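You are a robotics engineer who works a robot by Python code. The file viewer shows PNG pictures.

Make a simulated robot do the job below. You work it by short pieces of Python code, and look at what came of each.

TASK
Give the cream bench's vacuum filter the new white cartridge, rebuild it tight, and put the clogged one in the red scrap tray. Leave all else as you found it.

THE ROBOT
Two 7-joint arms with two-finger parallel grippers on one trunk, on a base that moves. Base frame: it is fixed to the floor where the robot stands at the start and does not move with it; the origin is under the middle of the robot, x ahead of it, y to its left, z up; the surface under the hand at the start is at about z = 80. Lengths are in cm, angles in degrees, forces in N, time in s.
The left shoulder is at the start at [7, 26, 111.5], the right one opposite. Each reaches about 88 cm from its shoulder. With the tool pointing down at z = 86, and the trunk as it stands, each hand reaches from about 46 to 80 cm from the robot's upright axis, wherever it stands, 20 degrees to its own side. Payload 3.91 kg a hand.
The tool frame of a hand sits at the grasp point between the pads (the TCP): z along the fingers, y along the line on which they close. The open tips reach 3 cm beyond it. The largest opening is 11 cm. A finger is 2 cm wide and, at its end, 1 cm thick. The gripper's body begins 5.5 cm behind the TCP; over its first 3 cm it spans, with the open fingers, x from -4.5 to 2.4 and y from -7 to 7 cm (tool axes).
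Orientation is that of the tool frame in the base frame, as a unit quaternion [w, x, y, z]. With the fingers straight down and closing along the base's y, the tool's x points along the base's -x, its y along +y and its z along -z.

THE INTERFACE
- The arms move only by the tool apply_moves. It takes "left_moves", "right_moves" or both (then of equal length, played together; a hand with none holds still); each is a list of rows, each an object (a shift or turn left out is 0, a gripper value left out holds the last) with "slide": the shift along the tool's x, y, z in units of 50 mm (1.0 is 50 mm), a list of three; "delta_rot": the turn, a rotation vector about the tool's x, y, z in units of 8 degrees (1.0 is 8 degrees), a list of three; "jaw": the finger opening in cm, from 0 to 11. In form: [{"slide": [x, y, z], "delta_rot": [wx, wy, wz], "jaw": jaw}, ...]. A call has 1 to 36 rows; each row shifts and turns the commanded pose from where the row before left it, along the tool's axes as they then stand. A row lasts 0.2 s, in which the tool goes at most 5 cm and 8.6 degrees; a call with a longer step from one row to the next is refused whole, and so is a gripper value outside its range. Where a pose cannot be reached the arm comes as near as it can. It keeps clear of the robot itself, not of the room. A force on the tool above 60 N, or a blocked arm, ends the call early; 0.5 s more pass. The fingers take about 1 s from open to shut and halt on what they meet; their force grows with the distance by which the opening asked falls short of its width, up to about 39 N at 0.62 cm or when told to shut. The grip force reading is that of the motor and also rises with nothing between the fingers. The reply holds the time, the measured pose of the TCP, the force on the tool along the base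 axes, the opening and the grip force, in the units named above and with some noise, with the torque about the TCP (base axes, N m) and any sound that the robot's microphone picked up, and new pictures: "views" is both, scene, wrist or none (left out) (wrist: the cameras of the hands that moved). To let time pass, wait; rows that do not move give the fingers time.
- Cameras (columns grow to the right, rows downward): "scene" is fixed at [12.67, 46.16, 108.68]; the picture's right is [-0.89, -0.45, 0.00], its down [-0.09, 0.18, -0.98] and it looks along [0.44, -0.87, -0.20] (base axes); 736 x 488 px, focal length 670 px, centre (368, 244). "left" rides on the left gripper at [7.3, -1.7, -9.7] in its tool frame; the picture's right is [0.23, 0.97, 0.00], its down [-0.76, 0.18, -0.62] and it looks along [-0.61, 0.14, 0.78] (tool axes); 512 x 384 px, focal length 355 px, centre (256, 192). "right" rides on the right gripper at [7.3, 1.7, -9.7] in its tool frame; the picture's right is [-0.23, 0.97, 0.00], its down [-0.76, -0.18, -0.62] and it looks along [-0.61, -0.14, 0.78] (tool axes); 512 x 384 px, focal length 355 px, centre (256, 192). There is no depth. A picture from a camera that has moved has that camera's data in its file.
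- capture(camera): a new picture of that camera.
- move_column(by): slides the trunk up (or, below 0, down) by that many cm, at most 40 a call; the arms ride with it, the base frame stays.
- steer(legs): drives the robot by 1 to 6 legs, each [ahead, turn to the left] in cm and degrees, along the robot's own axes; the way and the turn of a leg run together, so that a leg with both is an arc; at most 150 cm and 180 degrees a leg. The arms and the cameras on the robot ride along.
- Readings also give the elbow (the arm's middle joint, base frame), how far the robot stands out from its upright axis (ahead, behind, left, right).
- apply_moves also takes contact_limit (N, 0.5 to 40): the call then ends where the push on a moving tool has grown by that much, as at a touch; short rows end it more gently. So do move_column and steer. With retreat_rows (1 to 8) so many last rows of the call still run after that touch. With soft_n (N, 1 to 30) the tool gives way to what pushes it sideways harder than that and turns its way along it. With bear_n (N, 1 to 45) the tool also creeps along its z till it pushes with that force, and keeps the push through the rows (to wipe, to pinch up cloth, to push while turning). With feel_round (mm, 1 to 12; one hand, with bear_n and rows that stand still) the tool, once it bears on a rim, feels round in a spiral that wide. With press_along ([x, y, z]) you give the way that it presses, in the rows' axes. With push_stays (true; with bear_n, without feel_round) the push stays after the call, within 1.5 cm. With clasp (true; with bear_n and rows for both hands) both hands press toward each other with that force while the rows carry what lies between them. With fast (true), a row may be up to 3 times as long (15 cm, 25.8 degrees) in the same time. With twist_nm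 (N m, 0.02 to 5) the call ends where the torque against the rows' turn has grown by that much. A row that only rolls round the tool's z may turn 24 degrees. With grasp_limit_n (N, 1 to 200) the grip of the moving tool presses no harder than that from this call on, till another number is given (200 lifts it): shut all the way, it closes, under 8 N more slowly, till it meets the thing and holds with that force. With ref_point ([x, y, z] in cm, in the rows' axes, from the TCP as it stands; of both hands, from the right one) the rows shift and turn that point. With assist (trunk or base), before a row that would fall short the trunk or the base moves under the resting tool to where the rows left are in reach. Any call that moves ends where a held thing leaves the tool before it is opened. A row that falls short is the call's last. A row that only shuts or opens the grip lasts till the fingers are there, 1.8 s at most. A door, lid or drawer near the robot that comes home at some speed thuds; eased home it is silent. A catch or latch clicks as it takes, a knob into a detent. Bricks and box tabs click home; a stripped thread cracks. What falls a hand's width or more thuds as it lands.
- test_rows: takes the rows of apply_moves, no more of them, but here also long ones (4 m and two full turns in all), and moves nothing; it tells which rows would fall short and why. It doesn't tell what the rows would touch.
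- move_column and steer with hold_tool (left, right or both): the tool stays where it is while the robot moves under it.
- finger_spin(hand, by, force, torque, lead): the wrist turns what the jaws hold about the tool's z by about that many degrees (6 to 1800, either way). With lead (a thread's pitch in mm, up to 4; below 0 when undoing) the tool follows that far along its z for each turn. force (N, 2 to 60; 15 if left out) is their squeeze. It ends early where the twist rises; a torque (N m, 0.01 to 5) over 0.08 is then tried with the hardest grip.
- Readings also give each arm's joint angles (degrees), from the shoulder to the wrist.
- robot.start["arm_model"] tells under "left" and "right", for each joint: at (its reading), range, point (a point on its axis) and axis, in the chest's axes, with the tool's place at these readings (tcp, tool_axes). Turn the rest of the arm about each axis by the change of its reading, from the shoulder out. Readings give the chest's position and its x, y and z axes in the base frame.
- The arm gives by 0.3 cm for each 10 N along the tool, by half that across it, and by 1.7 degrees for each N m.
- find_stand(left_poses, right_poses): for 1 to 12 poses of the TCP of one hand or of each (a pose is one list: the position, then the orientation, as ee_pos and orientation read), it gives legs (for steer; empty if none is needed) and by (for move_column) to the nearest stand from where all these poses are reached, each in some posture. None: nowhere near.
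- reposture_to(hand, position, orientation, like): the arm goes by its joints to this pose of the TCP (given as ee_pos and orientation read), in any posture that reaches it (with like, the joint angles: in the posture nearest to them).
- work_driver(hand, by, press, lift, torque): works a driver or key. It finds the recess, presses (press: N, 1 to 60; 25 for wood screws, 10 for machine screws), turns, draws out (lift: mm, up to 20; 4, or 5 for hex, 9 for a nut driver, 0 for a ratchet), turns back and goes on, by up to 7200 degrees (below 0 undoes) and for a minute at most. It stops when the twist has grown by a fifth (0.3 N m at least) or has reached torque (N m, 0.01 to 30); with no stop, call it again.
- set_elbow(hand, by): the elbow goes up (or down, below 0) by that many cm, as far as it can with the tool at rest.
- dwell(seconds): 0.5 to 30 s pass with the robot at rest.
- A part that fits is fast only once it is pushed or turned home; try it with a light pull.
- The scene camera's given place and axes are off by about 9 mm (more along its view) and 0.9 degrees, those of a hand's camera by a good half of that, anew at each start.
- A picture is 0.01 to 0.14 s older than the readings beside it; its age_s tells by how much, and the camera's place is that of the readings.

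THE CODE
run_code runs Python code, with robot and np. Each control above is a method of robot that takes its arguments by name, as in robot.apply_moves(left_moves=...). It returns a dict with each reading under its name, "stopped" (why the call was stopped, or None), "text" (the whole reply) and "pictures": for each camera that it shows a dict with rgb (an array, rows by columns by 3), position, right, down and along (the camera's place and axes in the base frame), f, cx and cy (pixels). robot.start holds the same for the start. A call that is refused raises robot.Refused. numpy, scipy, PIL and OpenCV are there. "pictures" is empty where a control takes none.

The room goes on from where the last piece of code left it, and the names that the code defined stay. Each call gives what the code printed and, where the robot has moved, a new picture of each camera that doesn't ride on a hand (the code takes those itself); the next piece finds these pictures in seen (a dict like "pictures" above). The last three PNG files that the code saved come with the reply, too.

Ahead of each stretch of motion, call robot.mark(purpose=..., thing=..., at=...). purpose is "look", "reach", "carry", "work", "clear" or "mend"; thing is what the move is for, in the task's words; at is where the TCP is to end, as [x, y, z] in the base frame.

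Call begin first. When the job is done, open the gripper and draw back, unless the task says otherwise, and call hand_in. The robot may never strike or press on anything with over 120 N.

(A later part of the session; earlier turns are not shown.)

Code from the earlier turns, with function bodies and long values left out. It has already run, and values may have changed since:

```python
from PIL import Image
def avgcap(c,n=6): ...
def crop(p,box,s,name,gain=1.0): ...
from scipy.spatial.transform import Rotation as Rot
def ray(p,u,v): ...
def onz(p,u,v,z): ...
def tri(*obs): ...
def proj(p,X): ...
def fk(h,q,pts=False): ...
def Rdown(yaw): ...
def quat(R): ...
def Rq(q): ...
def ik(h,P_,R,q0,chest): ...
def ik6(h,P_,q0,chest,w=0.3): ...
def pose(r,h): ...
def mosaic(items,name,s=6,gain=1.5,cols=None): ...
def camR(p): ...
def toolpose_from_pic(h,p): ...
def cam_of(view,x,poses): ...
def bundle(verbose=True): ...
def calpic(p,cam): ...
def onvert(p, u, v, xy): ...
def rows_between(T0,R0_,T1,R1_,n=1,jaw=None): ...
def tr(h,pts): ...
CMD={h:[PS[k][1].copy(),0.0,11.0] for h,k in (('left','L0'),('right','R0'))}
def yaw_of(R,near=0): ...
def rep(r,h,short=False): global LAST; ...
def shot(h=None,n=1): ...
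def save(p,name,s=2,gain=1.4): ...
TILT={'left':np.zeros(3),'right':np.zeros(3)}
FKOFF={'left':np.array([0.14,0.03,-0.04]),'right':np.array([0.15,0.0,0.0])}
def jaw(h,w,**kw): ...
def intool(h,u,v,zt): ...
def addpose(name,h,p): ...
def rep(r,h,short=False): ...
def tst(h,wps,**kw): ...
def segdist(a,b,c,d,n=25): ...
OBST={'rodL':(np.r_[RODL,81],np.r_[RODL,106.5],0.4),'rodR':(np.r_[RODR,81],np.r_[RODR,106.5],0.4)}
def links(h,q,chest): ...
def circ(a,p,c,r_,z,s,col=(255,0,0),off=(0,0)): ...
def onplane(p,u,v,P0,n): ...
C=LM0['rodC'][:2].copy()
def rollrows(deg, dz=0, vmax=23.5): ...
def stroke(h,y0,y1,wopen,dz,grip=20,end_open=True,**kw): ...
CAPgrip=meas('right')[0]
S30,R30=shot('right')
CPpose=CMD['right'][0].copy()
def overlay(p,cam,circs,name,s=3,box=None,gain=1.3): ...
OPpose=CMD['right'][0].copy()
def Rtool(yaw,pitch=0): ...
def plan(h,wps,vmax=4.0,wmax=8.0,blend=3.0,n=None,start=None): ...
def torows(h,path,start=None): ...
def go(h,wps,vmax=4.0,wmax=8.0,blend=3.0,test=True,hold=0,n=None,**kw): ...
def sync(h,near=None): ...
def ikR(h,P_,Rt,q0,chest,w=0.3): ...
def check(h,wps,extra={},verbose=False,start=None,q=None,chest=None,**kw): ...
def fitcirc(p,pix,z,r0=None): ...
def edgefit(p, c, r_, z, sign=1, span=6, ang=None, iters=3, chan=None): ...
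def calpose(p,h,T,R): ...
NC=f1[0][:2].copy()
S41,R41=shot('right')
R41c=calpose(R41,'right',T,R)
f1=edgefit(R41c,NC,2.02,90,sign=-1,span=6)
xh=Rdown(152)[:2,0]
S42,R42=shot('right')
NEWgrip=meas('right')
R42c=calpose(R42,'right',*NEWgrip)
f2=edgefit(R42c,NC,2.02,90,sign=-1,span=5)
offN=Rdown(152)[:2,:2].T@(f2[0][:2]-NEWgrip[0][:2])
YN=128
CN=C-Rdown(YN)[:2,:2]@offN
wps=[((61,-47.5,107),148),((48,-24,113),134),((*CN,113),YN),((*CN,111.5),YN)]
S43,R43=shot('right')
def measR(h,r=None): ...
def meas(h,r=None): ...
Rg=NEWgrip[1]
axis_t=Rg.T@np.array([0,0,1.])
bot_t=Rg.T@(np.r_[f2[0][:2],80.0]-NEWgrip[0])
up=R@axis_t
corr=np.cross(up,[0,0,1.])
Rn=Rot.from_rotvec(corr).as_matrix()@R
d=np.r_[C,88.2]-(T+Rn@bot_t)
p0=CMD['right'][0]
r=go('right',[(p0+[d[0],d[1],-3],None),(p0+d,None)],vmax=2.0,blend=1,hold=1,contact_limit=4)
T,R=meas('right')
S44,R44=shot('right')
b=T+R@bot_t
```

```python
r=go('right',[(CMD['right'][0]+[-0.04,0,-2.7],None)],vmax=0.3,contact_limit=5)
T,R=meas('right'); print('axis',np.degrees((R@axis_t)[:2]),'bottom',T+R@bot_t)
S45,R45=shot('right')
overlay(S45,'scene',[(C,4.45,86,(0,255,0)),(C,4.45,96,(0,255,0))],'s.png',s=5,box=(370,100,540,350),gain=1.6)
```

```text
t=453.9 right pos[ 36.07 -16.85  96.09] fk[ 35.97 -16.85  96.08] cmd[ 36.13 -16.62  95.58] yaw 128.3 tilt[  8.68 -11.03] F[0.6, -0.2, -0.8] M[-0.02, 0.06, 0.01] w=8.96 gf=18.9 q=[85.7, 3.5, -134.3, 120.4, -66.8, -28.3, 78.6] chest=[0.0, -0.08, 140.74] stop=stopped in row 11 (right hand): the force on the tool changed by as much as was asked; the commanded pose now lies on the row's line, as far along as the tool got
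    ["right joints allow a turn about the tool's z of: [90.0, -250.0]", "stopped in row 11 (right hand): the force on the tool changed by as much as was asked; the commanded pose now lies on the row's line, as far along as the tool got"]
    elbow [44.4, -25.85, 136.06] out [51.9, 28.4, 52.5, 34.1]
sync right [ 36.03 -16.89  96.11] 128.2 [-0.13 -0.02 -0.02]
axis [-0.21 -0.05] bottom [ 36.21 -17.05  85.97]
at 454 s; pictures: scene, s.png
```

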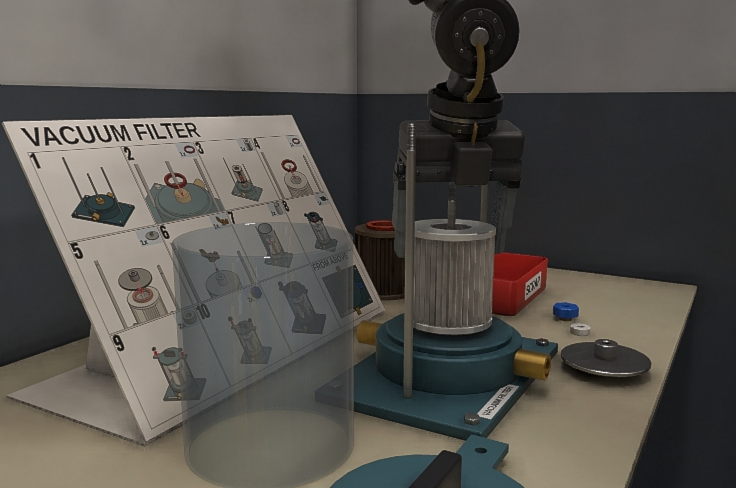

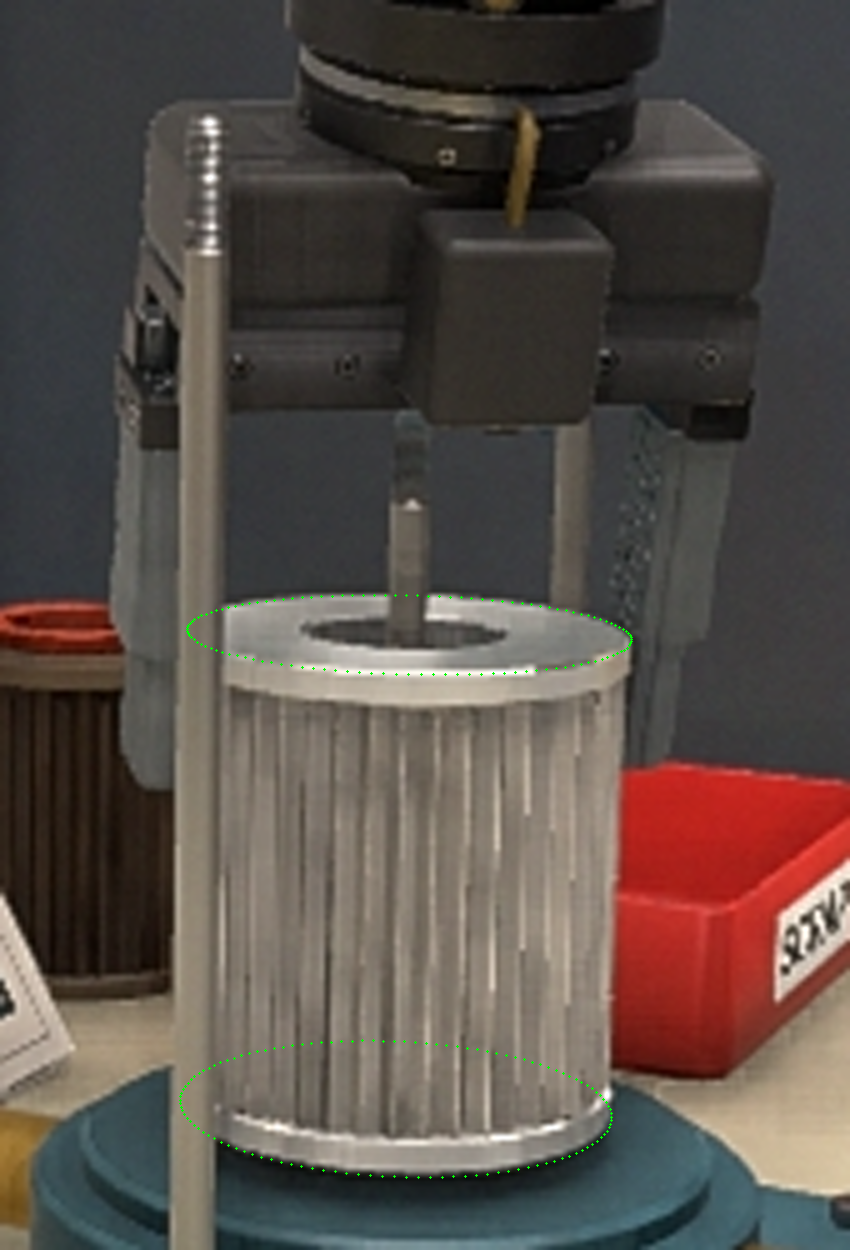

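```python
robot.mark(purpose='clear',thing='new white cartridge',at=[*CN,108])
jaw('right',10.2); S46,R46=shot('right')
p0=CMD['right'][0]; OPc=OPpose[:2]
wps=[((p0[0],p0[1],110.8),None,None,None),((47,-23,110.8),160,8,7),((*OPc,102),200,7.2,0),((*OPc,96),200,7.2,0)]
check('right',wps,blend=[3,5,4],vmax=3.2)
robot.mark(purpose='reach',thing='upper red seal ring',at=[*OPc,93.15])
r=go('right',wps,blend=[3,5,4],vmax=3.2,hold=1)
S47,R47=shot('right'); T,R=meas('right'); R47c=calpose(R47,'right',T,R)
red=lambda g:g[...,0]-g[...,1]
f1=edgefit(R47c,OPc,2.0,90.6,sign=-1,span=5,chan=red,ang=np.arange(-60,100,5)); f3=edgefit(R47c,OPc,2.8,90.6,sign=1,span=5,chan=red,ang=np.arange(110,290,5)); print(T,f1,f3)
overlay(R47c,None,[(OPc,2.8,90.6,(0,255,0)),(OPc,2.0,90.6,(0,255,255)),(OPc,4.45,90,(255,255,0))],'r.png',s=4,box=(100,0,400,280),gain=1.3)
overlay(S47,'scene',[(C,4.45,86,(0,255,0)),(C,4.45,96,(0,255,0))],'s.png',s=5,box=(340,140,540,350),gain=1.6)
```

```text
t=454.7 right pos[ 36.05 -16.8   96.09] fk[ 36.01 -16.81  96.06] cmd[ 36.03 -16.89  96.11] yaw 128.3 tilt[  8.68 -11.03] F[1.0, 0.0, -0.7] M[0.0, 0.0, 0.02] w=10.15 gf=0.1 q=[85.6, 3.4, -134.3, 120.3, -66.9, -28.4, 78.7] chest=[0.01, -0.06, 140.75] stop=None
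    ['left_mean force: [0.29, 0.12, 0.37]', 'right_mean force: [0.24, 0.02, -0.4]', "right joints allow a turn about the tool's z of: [90.0, -250.0]"]
    elbow [44.4, -25.85, 136.06] out [51.9, 28.4, 52.5, 34.0]
elbow y min -50.6 joint margin 7 err 0.01 end q [  78.   41. -108.   67.  -62.    1.  -83.] {('neck', 'rodL'): (3.3, [36.0, -17.0, 97.0]), ('body', 'rodL'): (0.1, [36.0, -17.0, 97.0]), ('cam', 'rodR'): (2.6, [36.0, -17.0, 97.0])}
t=459.1 right pos[ 56.11 -42.52  96.16] fk[ 56.14 -42.6   96.22] cmd[ 56.29 -42.55  96.  ] yaw 199.8 tilt[ 0.06 -0.34] F[0.2, -0.3, -0.4] M[0.04, 0.01, -0.02] w=7.18 gf=0.2 q=[85.1, 39.7, -124.2, 70.9, -53.4, 7.5, -75.0] chest=[0.02, -0.01, 140.61] stop=None
    ["right joints allow a turn about the tool's z of: [270.0, -110.0]"]
    elbow [37.52, -48.04, 136.36] out [66.1, 28.4, 52.4, 56.2]
[ 56.16 -42.63  96.16] (array([ 56.2 , -42.47,   2.04]), 32, np.float64(0.008653668294458905)) (array([ 56.21, -42.45,   2.76]), 36, np.float64(0.00437347886779893))
at 459 s; pictures: scene, r.png, s.png
```

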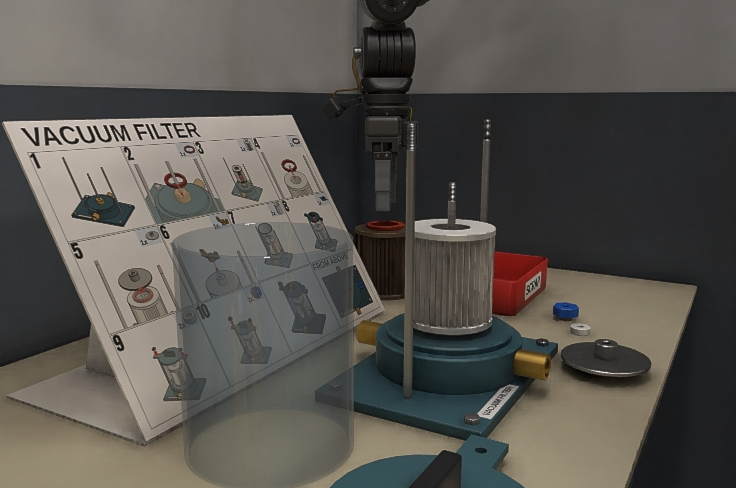

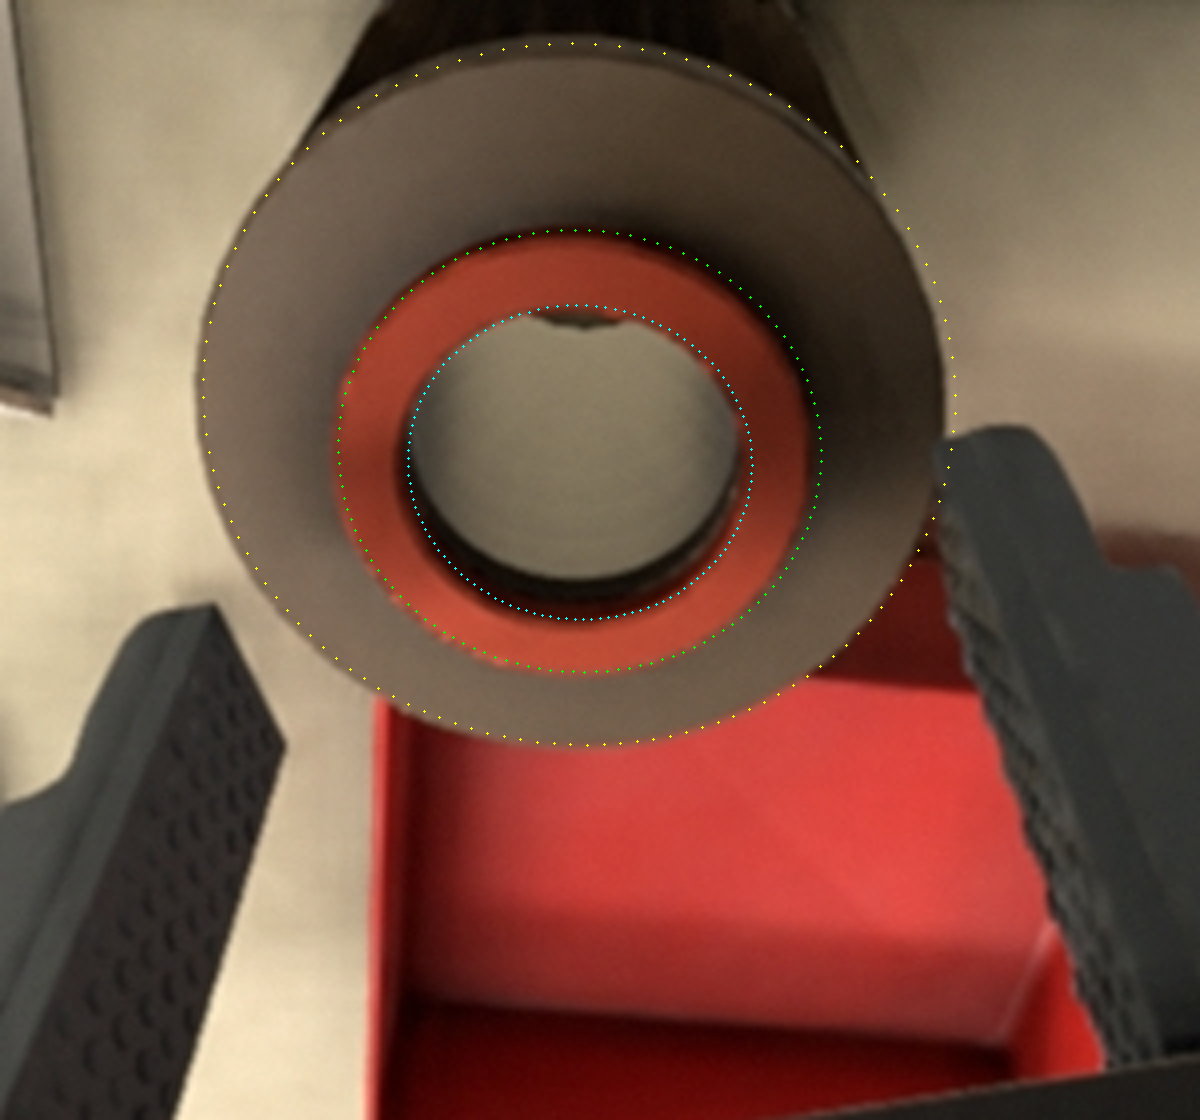

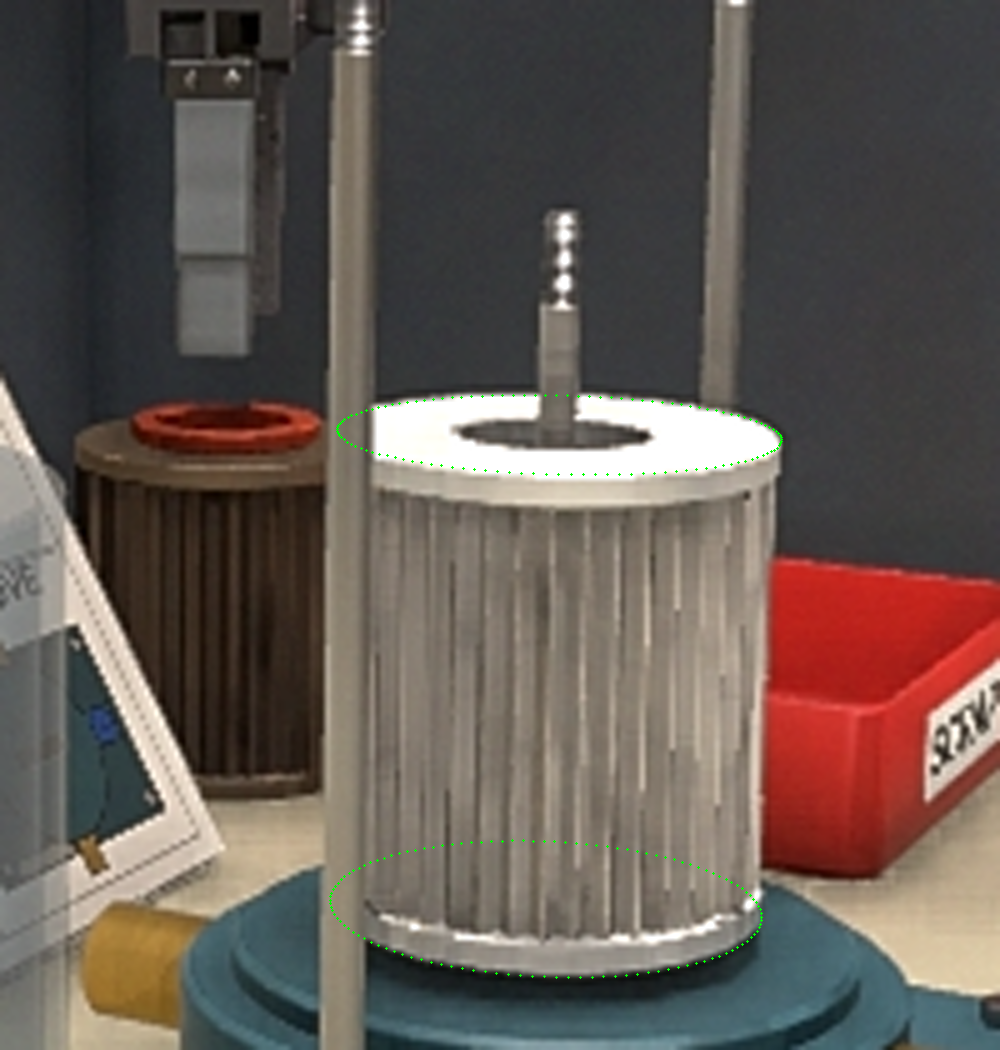

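```python
rc=(f1[0][:2]+f3[0][:2])/2; d=np.r_[rc,93.15]-T; print(d)
r=go('right',[(CMD['right'][0]+d,200,6.3)],vmax=0.7,contact_limit=2.5,hold=1)
r=jaw('right',0,grasp_limit_n=10)
S48,R48=shot('right'); RINGgrip=meas('right'); R48c=calpose(R48,'right',*RINGgrip)
f4=edgefit(R48c,rc,2.02,90.6,sign=-1,span=4,chan=red,ang=np.arange(-60,100,5)); f5=edgefit(R48c,rc,2.78,90.6,sign=1,span=4,chan=red,ang=np.arange(140,260,5)); print(RINGgrip[0],f4,f5)
robot.mark(purpose='carry',thing='upper red seal ring onto the new cartridge',at=[*C,99.15])
r=go('right',[(CMD['right'][0]+[0,0,3],None)],vmax=1.0,hold=1)
S49,R49=shot('right')
Image.fromarray(np.hstack([R48['rgb'],R49['rgb']])).resize((1536,576),Image.BICUBIC).save('r.png')
mosaic([(S48,(385,215),30),(S49,(385,215),30)],'m.png',s=10,gain=1.7)
```

```text
[ 0.04  0.17 -3.01]
t=461.3 right pos[ 56.32 -42.33  93.1 ] fk[ 56.31 -42.27  93.22] cmd[ 56.33 -42.37  92.99] yaw 199.8 tilt[-0.05 -0.36] F[-0.3, 0.2, 0.1] M[0.03, 0.0, 0.0] w=6.32 gf=0.2 q=[81.2, 37.4, -124.3, 66.2, -50.8, 8.1, -76.0] chest=[0.04, 0.01, 140.6] stop=None
    ["right joints allow a turn about the tool's z of: [280.0, -110.0]"]
    elbow [37.8, -47.24, 134.15] out [66.3, 28.4, 52.5, 54.9]
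t=462.6 right pos[ 56.34 -42.34  93.08] fk[ 56.35 -42.36  93.24] cmd[ 56.33 -42.37  92.99] yaw 199.8 tilt[-0.05 -0.36] F[-0.2, -0.1, -0.2] M[0.02, 0.0, 0.03] w=5.39 gf=8.1 q=[81.2, 37.4, -124.3, 66.0, -50.8, 8.2, -76.0] chest=[0.02, 0.0, 140.6] stop=None
    ['left_mean force: [-0.12, -0.05, -0.2]', 'right_mean force: [0.18, -0.18, 0.06]', "right joints allow a turn about the tool's z of: [280.0, -110.0]"]
    elbow [37.96, -46.96, 134.06] out [66.3, 28.4, 52.5, 54.9]
[ 56.39 -42.38  93.17] (array([ 56.22, -42.45,   2.01]), 32, np.float64(0.00981885749442446)) (array([ 56.18, -42.46,   2.75]), 24, np.float64(0.003880604436998114))
t=464.2 right pos[ 56.48 -42.39  96.38] fk[ 56.35 -42.34  96.35] cmd[ 56.33 -42.37  95.99] yaw 199.7 tilt[-0.05 -0.36] F[0.1, 0.1, -0.1] M[0.02, -0.01, 0.01] w=5.39 gf=8.2 q=[85.0, 39.4, -123.6, 70.5, -54.0, 7.6, -75.0] chest=[0.04, 0.01, 140.6] stop=None
    ["right joints allow a turn about the tool's z of: [270.0, -110.0]"]
    elbow [37.54, -47.99, 136.21] out [66.3, 28.4, 52.5, 56.0]
at 464 s; pictures: scene, r.png, m.png
```

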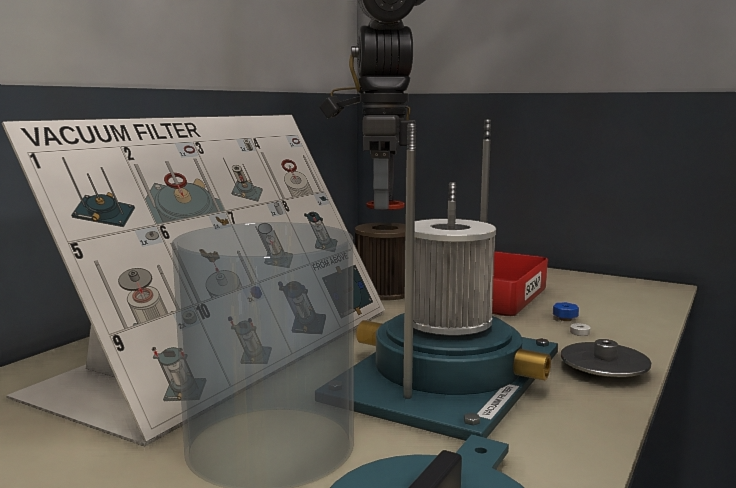

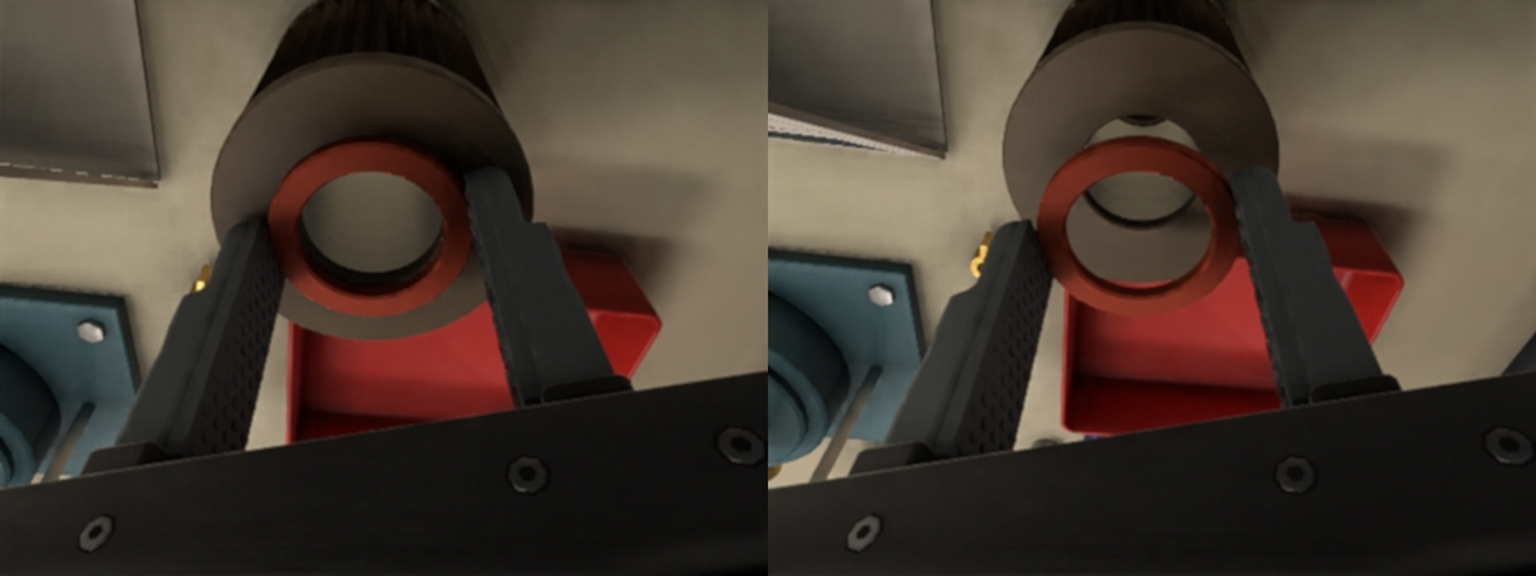

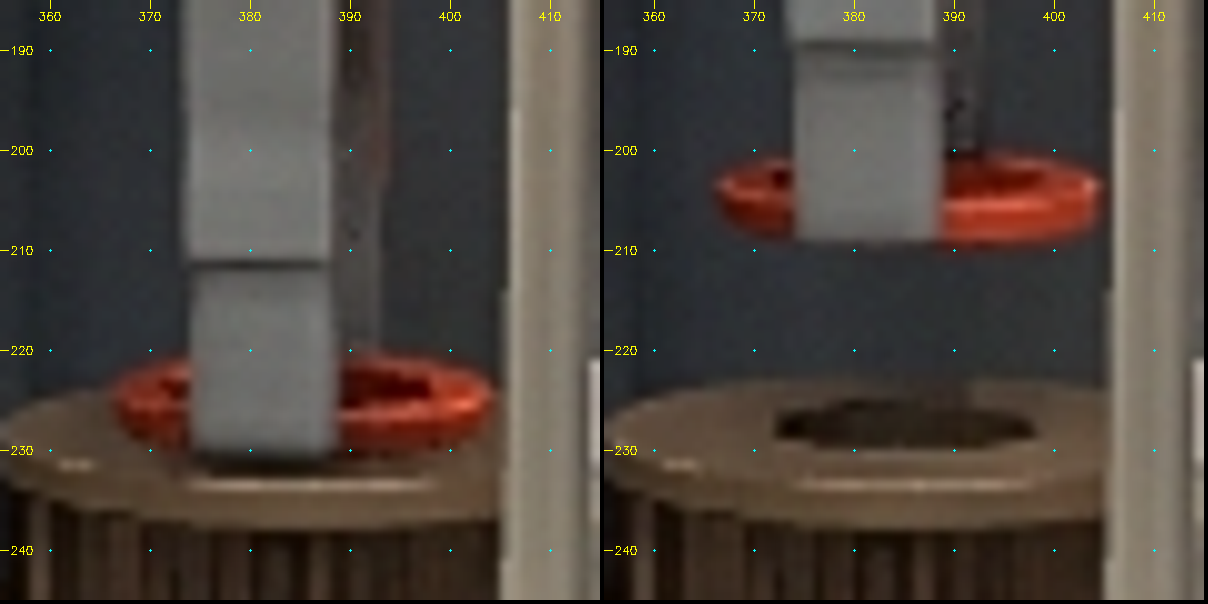

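```python
sync('right')
offR=Rdown(200)[:2,:2].T@((f4[0][:2]+f5[0][:2])/2-RINGgrip[0][:2]); CR=C-Rdown(223)[:2,:2]@offR; print(offR,CR)
OBST['cart']=(np.r_[C,86],np.r_[C,92],4.5)
wps=[((55,-39,103),204),((46.5,-21,106.5),218),((*CR,106.3),223),((*CR,100.2),223)]
check('right',wps,blend=[4,5,1.5],vmax=2.8)
r=go('right',wps,blend=[4,5,1.5],vmax=2.8,hold=1)
S50,R50=shot('right'); T,R=meas('right'); R50c=calpose(R50,'right',T,R); zr=T[2]-2.57
f4=edgefit(R50c,C,2.02,zr,sign=-1,span=4,chan=red,ang=np.arange(-40,120,5)); f5=edgefit(R50c,C,2.76,zr,sign=1,span=4,chan=red,ang=np.arange(160,290,5))
f6=edgefit(R50c,C,4.45,96,sign=1,span=4,ang=np.r_[-20:110:5,170:280:5]); print(T,f4,f5,f6)
overlay(R50c,None,[(f6[0][:2],4.45,96,(0,255,0)),(f6[0][:2],2.76,zr,(0,255,255)),(C,0.3,100.47,(255,255,0))],'r.png',s=4,box=(80,0,420,290),gain=1.0)
```

```text
sync right [ 56.42 -42.4   96.31] 199.8 [-0.34  0.07  0.  ]
[-0.2   0.01] [ 36.32 -16.88]
elbow y min -49.7 joint margin 13 err 0.0 end q [  87.   21. -121.  125.  -64.  -20.  -33.] {('body', 'rodL'): (3.9, [36.0, -17.0, 100.0]), ('body', 'rodR'): (2.5, [36.0, -17.0, 100.0])}
t=468.2 right pos[ 36.09 -16.69 100.05] fk[ 36.1  -16.57 100.05] cmd[ 36.32 -16.88 100.2 ] yaw 223.1 tilt[ 0.32 -0.49] F[0.4, 0.3, -0.3] M[-0.04, -0.02, 0.01] w=5.39 gf=8.5 q=[84.6, 20.5, -119.3, 124.0, -66.5, -21.4, -32.7] chest=[-0.01, 0.07, 141.11] stop=None
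    ["right joints allow a turn about the tool's z of: [200.0, -140.0]"]
    elbow [43.04, -36.8, 136.13] out [50.3, 28.4, 52.6, 44.0]
[ 36.15 -16.7  100.02] (array([ 36.02, -16.84,   2.  ]), 32, np.float64(0.007954761462880766)) (array([ 36.07, -16.85,   2.75]), 23, np.float64(0.009001625499408306)) (array([ 36.33, -16.99,   4.52]), 41, np.float64(0.018923218704061107))
at 468 s; pictures: scene, r.png
```

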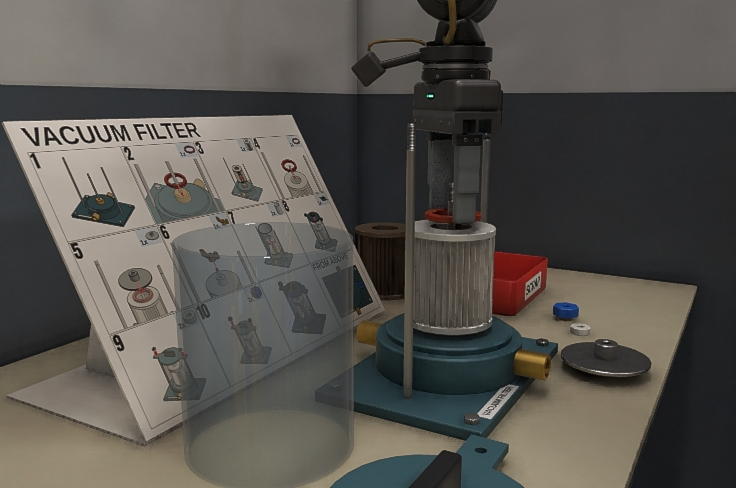

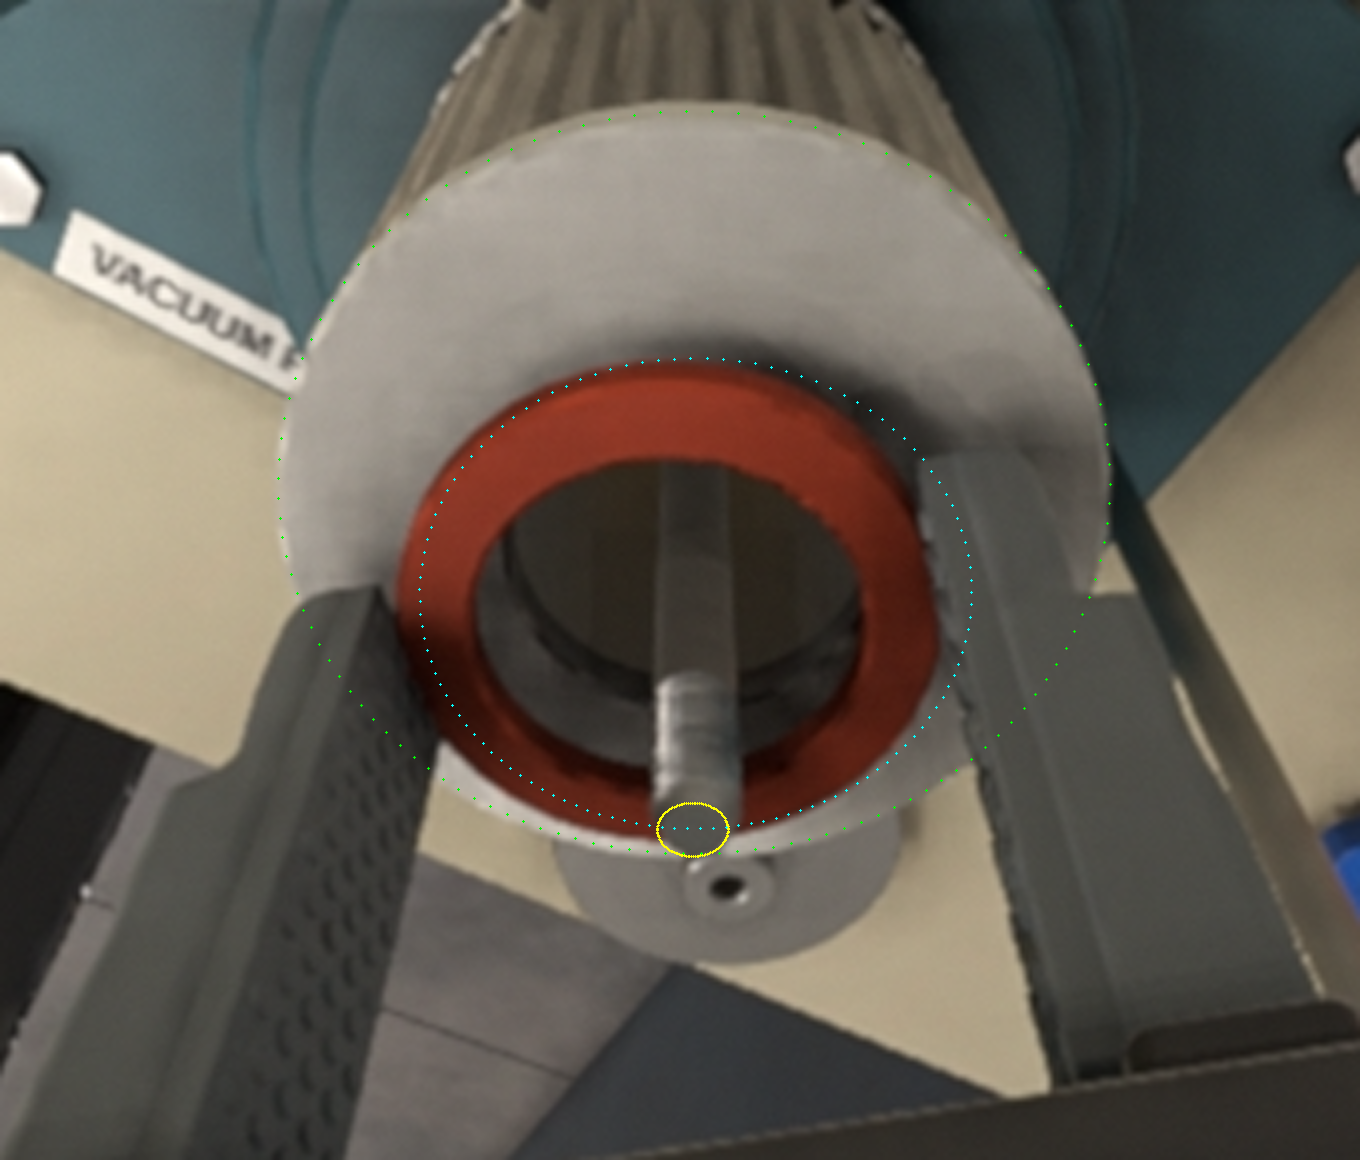

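```python
rodseen=onz(R50c,80+696/4,828/4,100.47)[:2]; d=rodseen-(f4[0][:2]+f5[0][:2])/2; print(rodseen,d)
sync('right'); p0=CMD['right'][0]
r=go('right',[(p0+[d[0],d[1],-0.4],223),(p0+[d[0],d[1],-1.3],223)],vmax=0.25,blend=0.2,contact_limit=2.5)
robot.mark(purpose='clear',thing='upper red seal ring',at=[*C,106])
jaw('right',6.8)
S51,R51=shot('right'); T,R=meas('right'); R51c=calpose(R51,'right',T,R); zr=96.6
f4=edgefit(R51c,C,2.02,zr,sign=-1,span=4,chan=red,ang=np.arange(-40,120,5)); f5=edgefit(R51c,C,2.76,zr,sign=1,span=4,chan=red,ang=np.arange(140,300,5)); print(T,f4,f5)
overlay(R51c,None,[(C,4.45,96,(0,255,0)),(C,2.76,zr,(0,255,255)),(C,0.3,100.47,(255,255,0))],'r.png',s=4,box=(80,0,420,290),gain=1.0)
overlay(S51,'scene',[(C,2.76,96.6,(0,255,0))],'s.png',s=8,box=(400,170,510,260),gain=1.4)
```

```text
[ 36.21 -17.03] [ 0.16 -0.19]
sync right [ 36.15 -16.7  100.02] 223.1 [-0.43 -0.26  0.  ]
t=470.1 right pos[ 36.29 -17.09  99.23] fk[ 36.28 -16.97  99.2 ] cmd[ 36.31 -16.89  98.72] yaw 223.2 tilt[-0.15  0.06] F[0.1, 1.0, 0.0] M[-0.03, -0.01, -0.03] w=5.39 gf=8.9 q=[83.5, 21.6, -119.5, 122.7, -65.5, -21.8, -35.2] chest=[0.04, 0.05, 141.11] stop=stopped in row 7 (right hand): the force on the tool changed by as much as was asked; the commanded pose now lies on the row's line, as far along as the tool got
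    ["right joints allow a turn about the tool's z of: [210.0, -140.0]", "stopped in row 7 (right hand): the force on the tool changed by as much as was asked; the commanded pose now lies on the row's line, as far along as the tool got"]
    elbow [42.9, -37.29, 135.65] out [50.0, 28.4, 52.6, 44.8]
sync right [ 36.31 -17.07  99.17] 223.1 [ 0.02  0.06 -0.  ]
t=470.6 right pos[ 36.32 -17.08  99.21] fk[ 36.36 -16.88  99.22] cmd[ 36.31 -17.07  99.17] yaw 223.2 tilt[-0.15  0.06] F[-0.1, -0.3, 0.8] M[0.03, 0.01, 0.0] w=6.75 gf=0.0 q=[83.5, 21.6, -119.4, 122.6, -65.4, -21.8, -35.3] chest=[0.04, 0.05, 141.11] stop=None
    ['left_mean force: [-0.26, 0.12, -0.23]', 'right_mean force: [0.07, 0.06, 0.49]', "right joints allow a turn about the tool's z of: [210.0, -140.0]"]
    elbow [42.6, -37.37, 135.53] out [50.0, 28.4, 52.6, 44.8]
[ 36.36 -17.04  99.16] (array([ 36.17, -17.16,   2.01]), 32, np.float64(0.006634143929099334)) (array([ 36.2 , -17.16,   2.75]), 28, np.float64(0.00689631205259067))
at 471 s; pictures: scene, r.png, s.png
```

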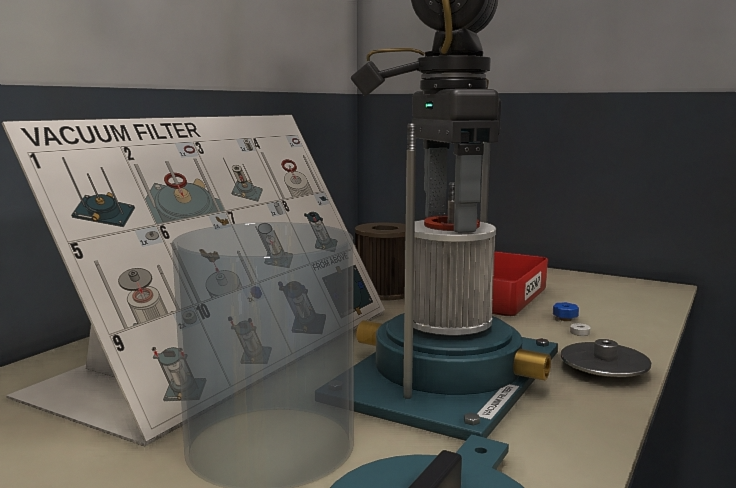

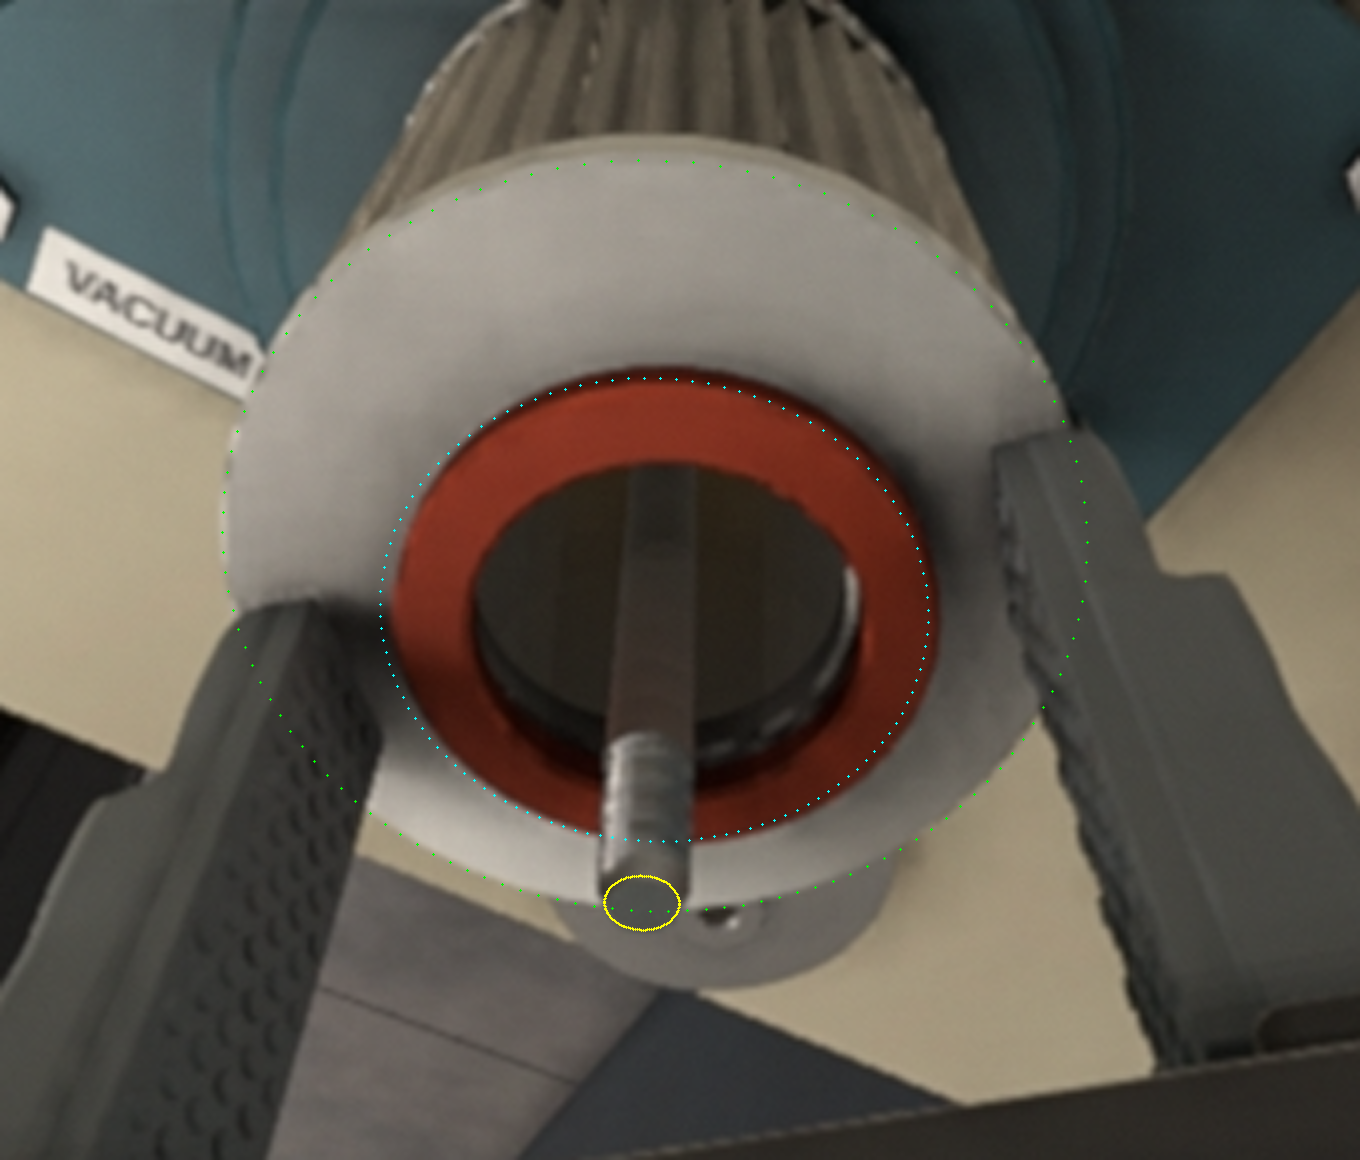

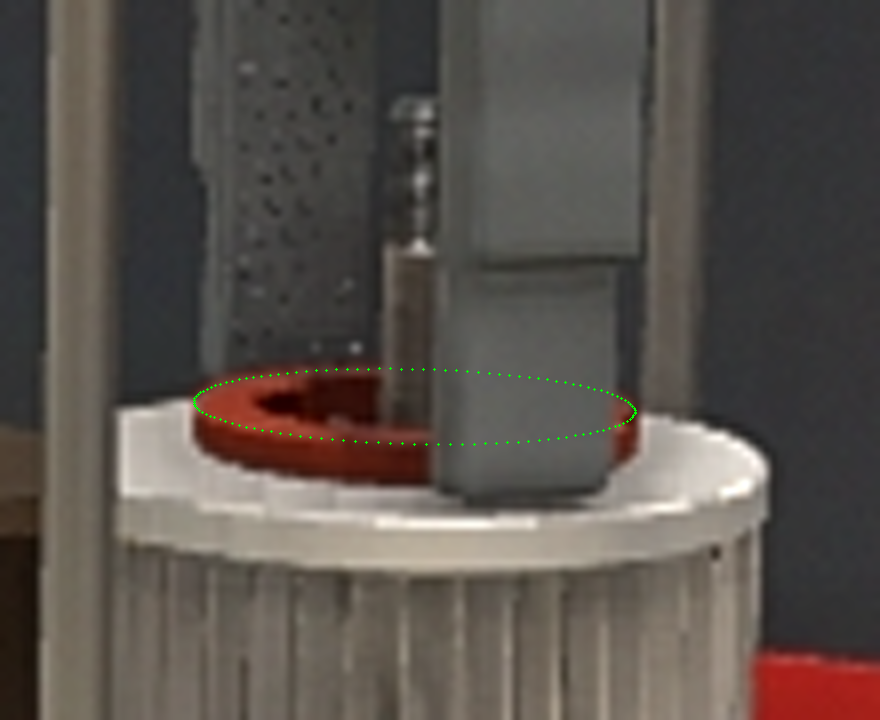

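```python
p0=CMD['right'][0]
wps=[((p0[0],p0[1],105.5),None),((30.5,-14,105),None,5),((25.5,-14.5,100),None,4),((22.5,-23,92.5),None,4),((*CPpose[:2],89.5),223,4),((*CPpose[:2],87.2),223,4)]
check('right',wps,blend=[1.5,3,3,3,1.2],vmax=2.8)
robot.mark(purpose='reach',thing='steel cap',at=[*CPpose])
r=go('right',wps,blend=[1.5,3,3,3,1.2],vmax=2.8,hold=1)
S52,R52=shot('right'); T,R=meas('right'); R52c=calpose(R52,'right',T,R)
ztop=CPpose[2]-(100.27-98.55); zd=CPpose[2]-(100.27-97.0)
g1=edgefit(R52c,CPpose[:2],0.5,ztop,sign=-1,span=3); print(T,g1)
overlay(R52c,None,[(g1[0][:2],4.5,zd,(0,255,0)),(g1[0][:2],1.2,ztop,(0,255,255)),(g1[0][:2],0.5,ztop,(255,255,0))],'r.png',s=4,box=(100,0,400,260),gain=1.0)
```

```text
elbow y min -49.4 joint margin 5 err 0.01 end q [  47.   43. -109.  124.  -62.  -53.  -60.] {('fore', 'rodR'): (3.6, [22.0, -26.0, 87.0]), ('wrist', 'rodR'): (3.6, [22.0, -26.0, 87.0]), ('body', 'rodL'): (4.1, [36.0, -17.0, 100.0]), ('body', 'rodR'): (2.3, [36.0, -17.0, 100.0]), ('cam', 'rodL'): (3.4, [26.0, -15.0, 100.0]), ('cam', 'cart'): (3.7, [22.0, -26.0, 87.0])}
t=474.4 right pos[ 21.53 -25.75  87.02] fk[ 21.55 -25.77  87.05] cmd[ 21.63 -26.01  87.2 ] yaw 223.1 tilt[-0.26  0.02] F[0.1, 0.4, -0.4] M[0.0, 0.02, -0.04] w=4.1 gf=0.1 q=[55.0, 38.6, -122.4, 123.8, -53.9, -51.5, -57.0] chest=[-0.05, 0.01, 141.05] stop=None
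    ["right joints allow a turn about the tool's z of: [230.0, -120.0]"]
    elbow [31.38, -47.55, 122.12] out [47.3, 28.4, 52.5, 55.5]
[ 21.58 -25.83  87.06] (array([ 21.56, -26.12,   0.52]), 59, np.float64(0.004072205218251912))
at 474 s; pictures: scene, r.png
```

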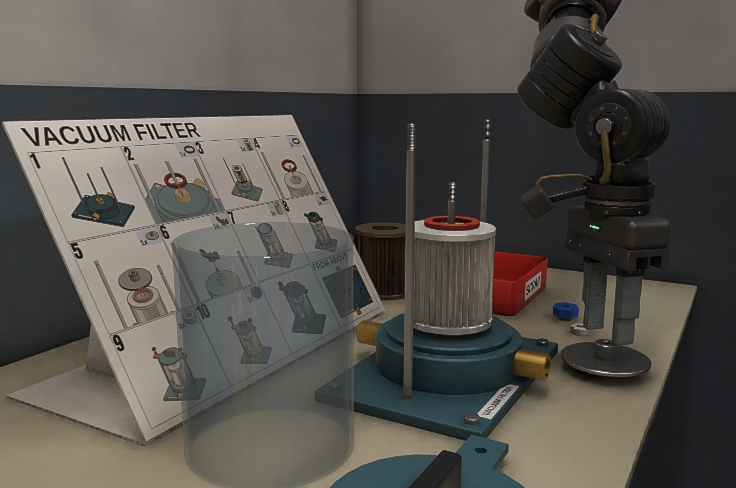

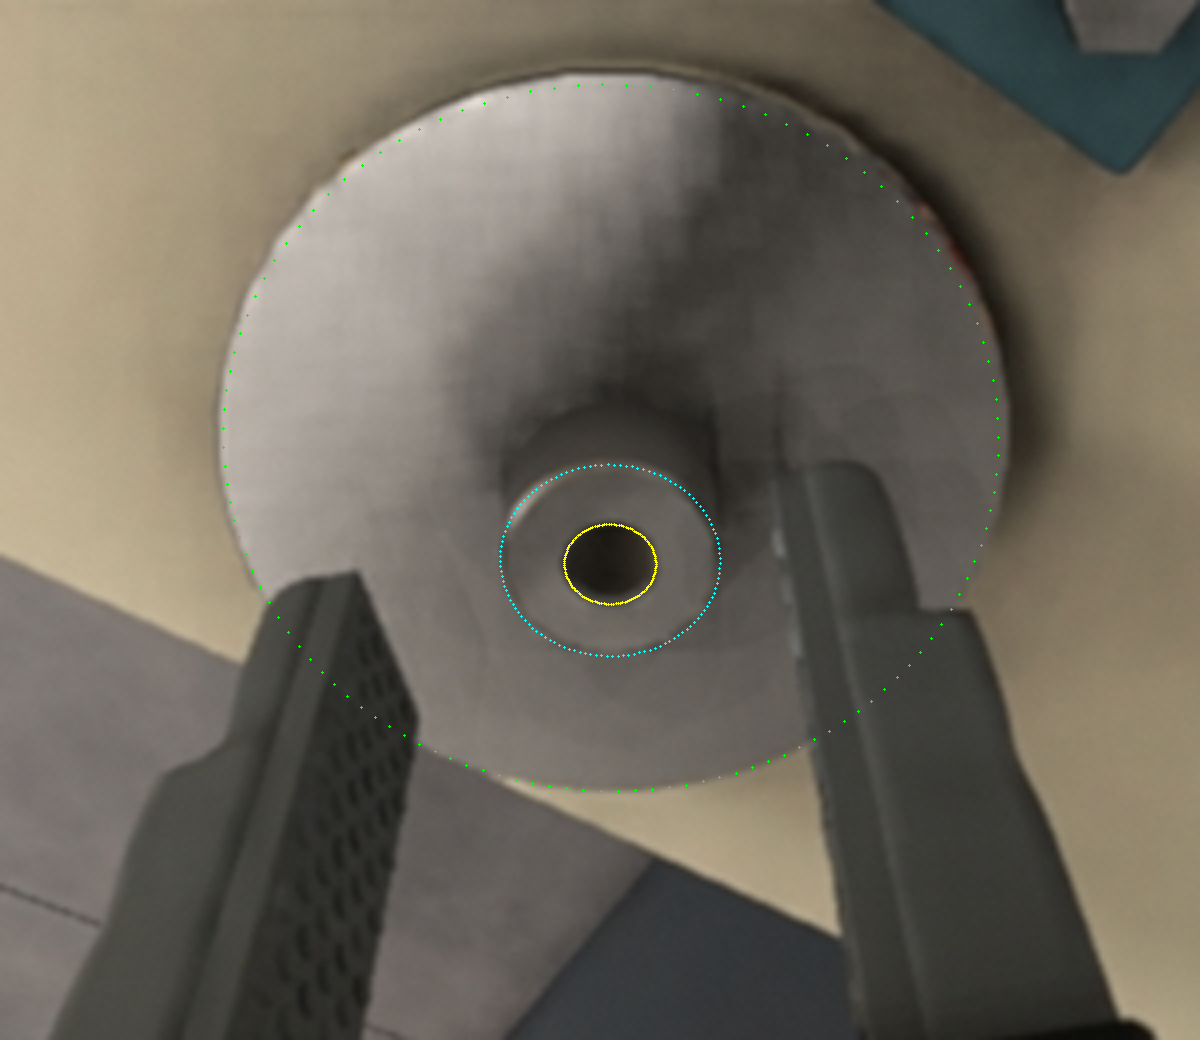

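```python
d=np.r_[g1[0][:2],84.85]-T
r=go('right',[(CMD['right'][0]+d,223,3.3)],vmax=1.0,hold=1)
r=jaw('right',0,grasp_limit_n=25)
S53,R53=shot('right'); T,R=meas('right'); R53c=calpose(R53,'right',T,R); CAPg2=(T,R)
g2=edgefit(R53c,g1[0][:2],0.5,ztop,sign=-1,span=3); offC=R.T@(np.r_[g2[0][:2],ztop]-T); print(T,g2,offC)
T29,R29_=CAPgrip,Rdown(223); g0=edgefit(calpose(R30,'right',T29,R29_),T29[:2],0.5,98.55,sign=-1,span=3); print('first grip offset',R29_.T@(np.r_[g0[0][:2],98.55]-T29))
sync('right'); CC=C-(Rdown(223)@offC)[:2]
p0=CMD['right'][0]
wps=[((p0[0],p0[1],88.5),None),((22.5,-23,92.5),None),((25.3,-14.5,101),None),((30.5,-14,106.6),None),((*CC,107),223),((*CC,105.8),223)]
robot.mark(purpose='carry',thing='steel cap onto the new cartridge',at=[*CC,100.3])
r=go('right',wps,blend=[1.5,3,3,3,0.8],vmax=2.6,hold=2)
S54,R54=shot('right'); T,R=meas('right'); bt=offC+np.array([0,0,3.05]); print('boss',T+R@bt,C)
Image.fromarray(np.hstack([R30['rgb'],R54['rgb']])).resize((1536,576),Image.BICUBIC).save('r.png')
mosaic([(S30,(455,180),36),(S54,(455,180),36)],'m.png',s=10,gain=1.7)
```

```text
t=476.1 right pos[ 21.62 -26.07  85.01] fk[ 21.56 -26.02  85.02] cmd[ 21.6  -26.3   84.99] yaw 223.1 tilt[-0.21 -0.08] F[0.3, -0.1, 0.8] M[0.02, -0.02, -0.02] w=3.27 gf=0.0 q=[52.4, 39.5, -121.9, 119.8, -48.6, -51.1, -64.1] chest=[-0.02, 0.05, 141.05] stop=None
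    ["right joints allow a turn about the tool's z of: [240.0, -110.0]"]
    elbow [30.33, -48.05, 121.07] out [47.4, 28.4, 52.6, 55.9]
t=476.9 right pos[ 21.5  -26.2   85.06] fk[ 21.53 -26.    85.12] cmd[ 21.6  -26.3   84.99] yaw 223.1 tilt[-0.26  0.02] F[0.3, 0.3, 0.3] M[0.06, 0.03, 0.02] w=2.34 gf=22.8 q=[52.5, 39.5, -121.9, 120.0, -48.8, -51.1, -64.0] chest=[-0.03, 0.05, 141.05] stop=None
    ['left_mean force: [-0.02, 0.21, 0.04]', 'right_mean force: [-0.06, -0.12, 0.79]', "right joints allow a turn about the tool's z of: [240.0, -110.0]"]
    elbow [30.47, -48.0, 120.88] out [47.4, 28.4, 52.6, 55.9]
[ 21.57 -26.17  85.09] (array([ 21.5 , -26.18,   0.53]), 67, np.float64(0.005577287058866398)) [-0.05 -0.03  2.01]
first grip offset [-0.07 -0.02  1.72]
sync right [ 21.57 -26.17  85.09] 223.1 [-0.01  0.28 -0.  ]
t=480.6 right pos[ 36.3  -17.07 105.66] fk[ 36.26 -17.09 105.66] cmd[ 36.23 -17.01 105.8 ] yaw 223.1 tilt[-0.26  0.02] F[0.8, -0.1, -1.4] M[-0.01, 0.01, 0.0] w=2.32 gf=21.7 q=[92.7, 21.8, -117.4, 130.6, -67.7, -14.6, -27.9] chest=[0.05, -0.01, 141.17] stop=None
    ['left_mean force: [0.2, 0.42, -0.11]', 'right_mean force: [0.43, 0.07, -0.87]', "right joints allow a turn about the tool's z of: [200.0, -140.0]"]
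    elbow [43.11, -37.47, 141.65] out [50.1, 28.4, 52.6, 45.1]
boss [ 36.26 -17.15 100.58] [ 36.17 -17.02]
at 481 s; pictures: scene, r.png, m.png
```

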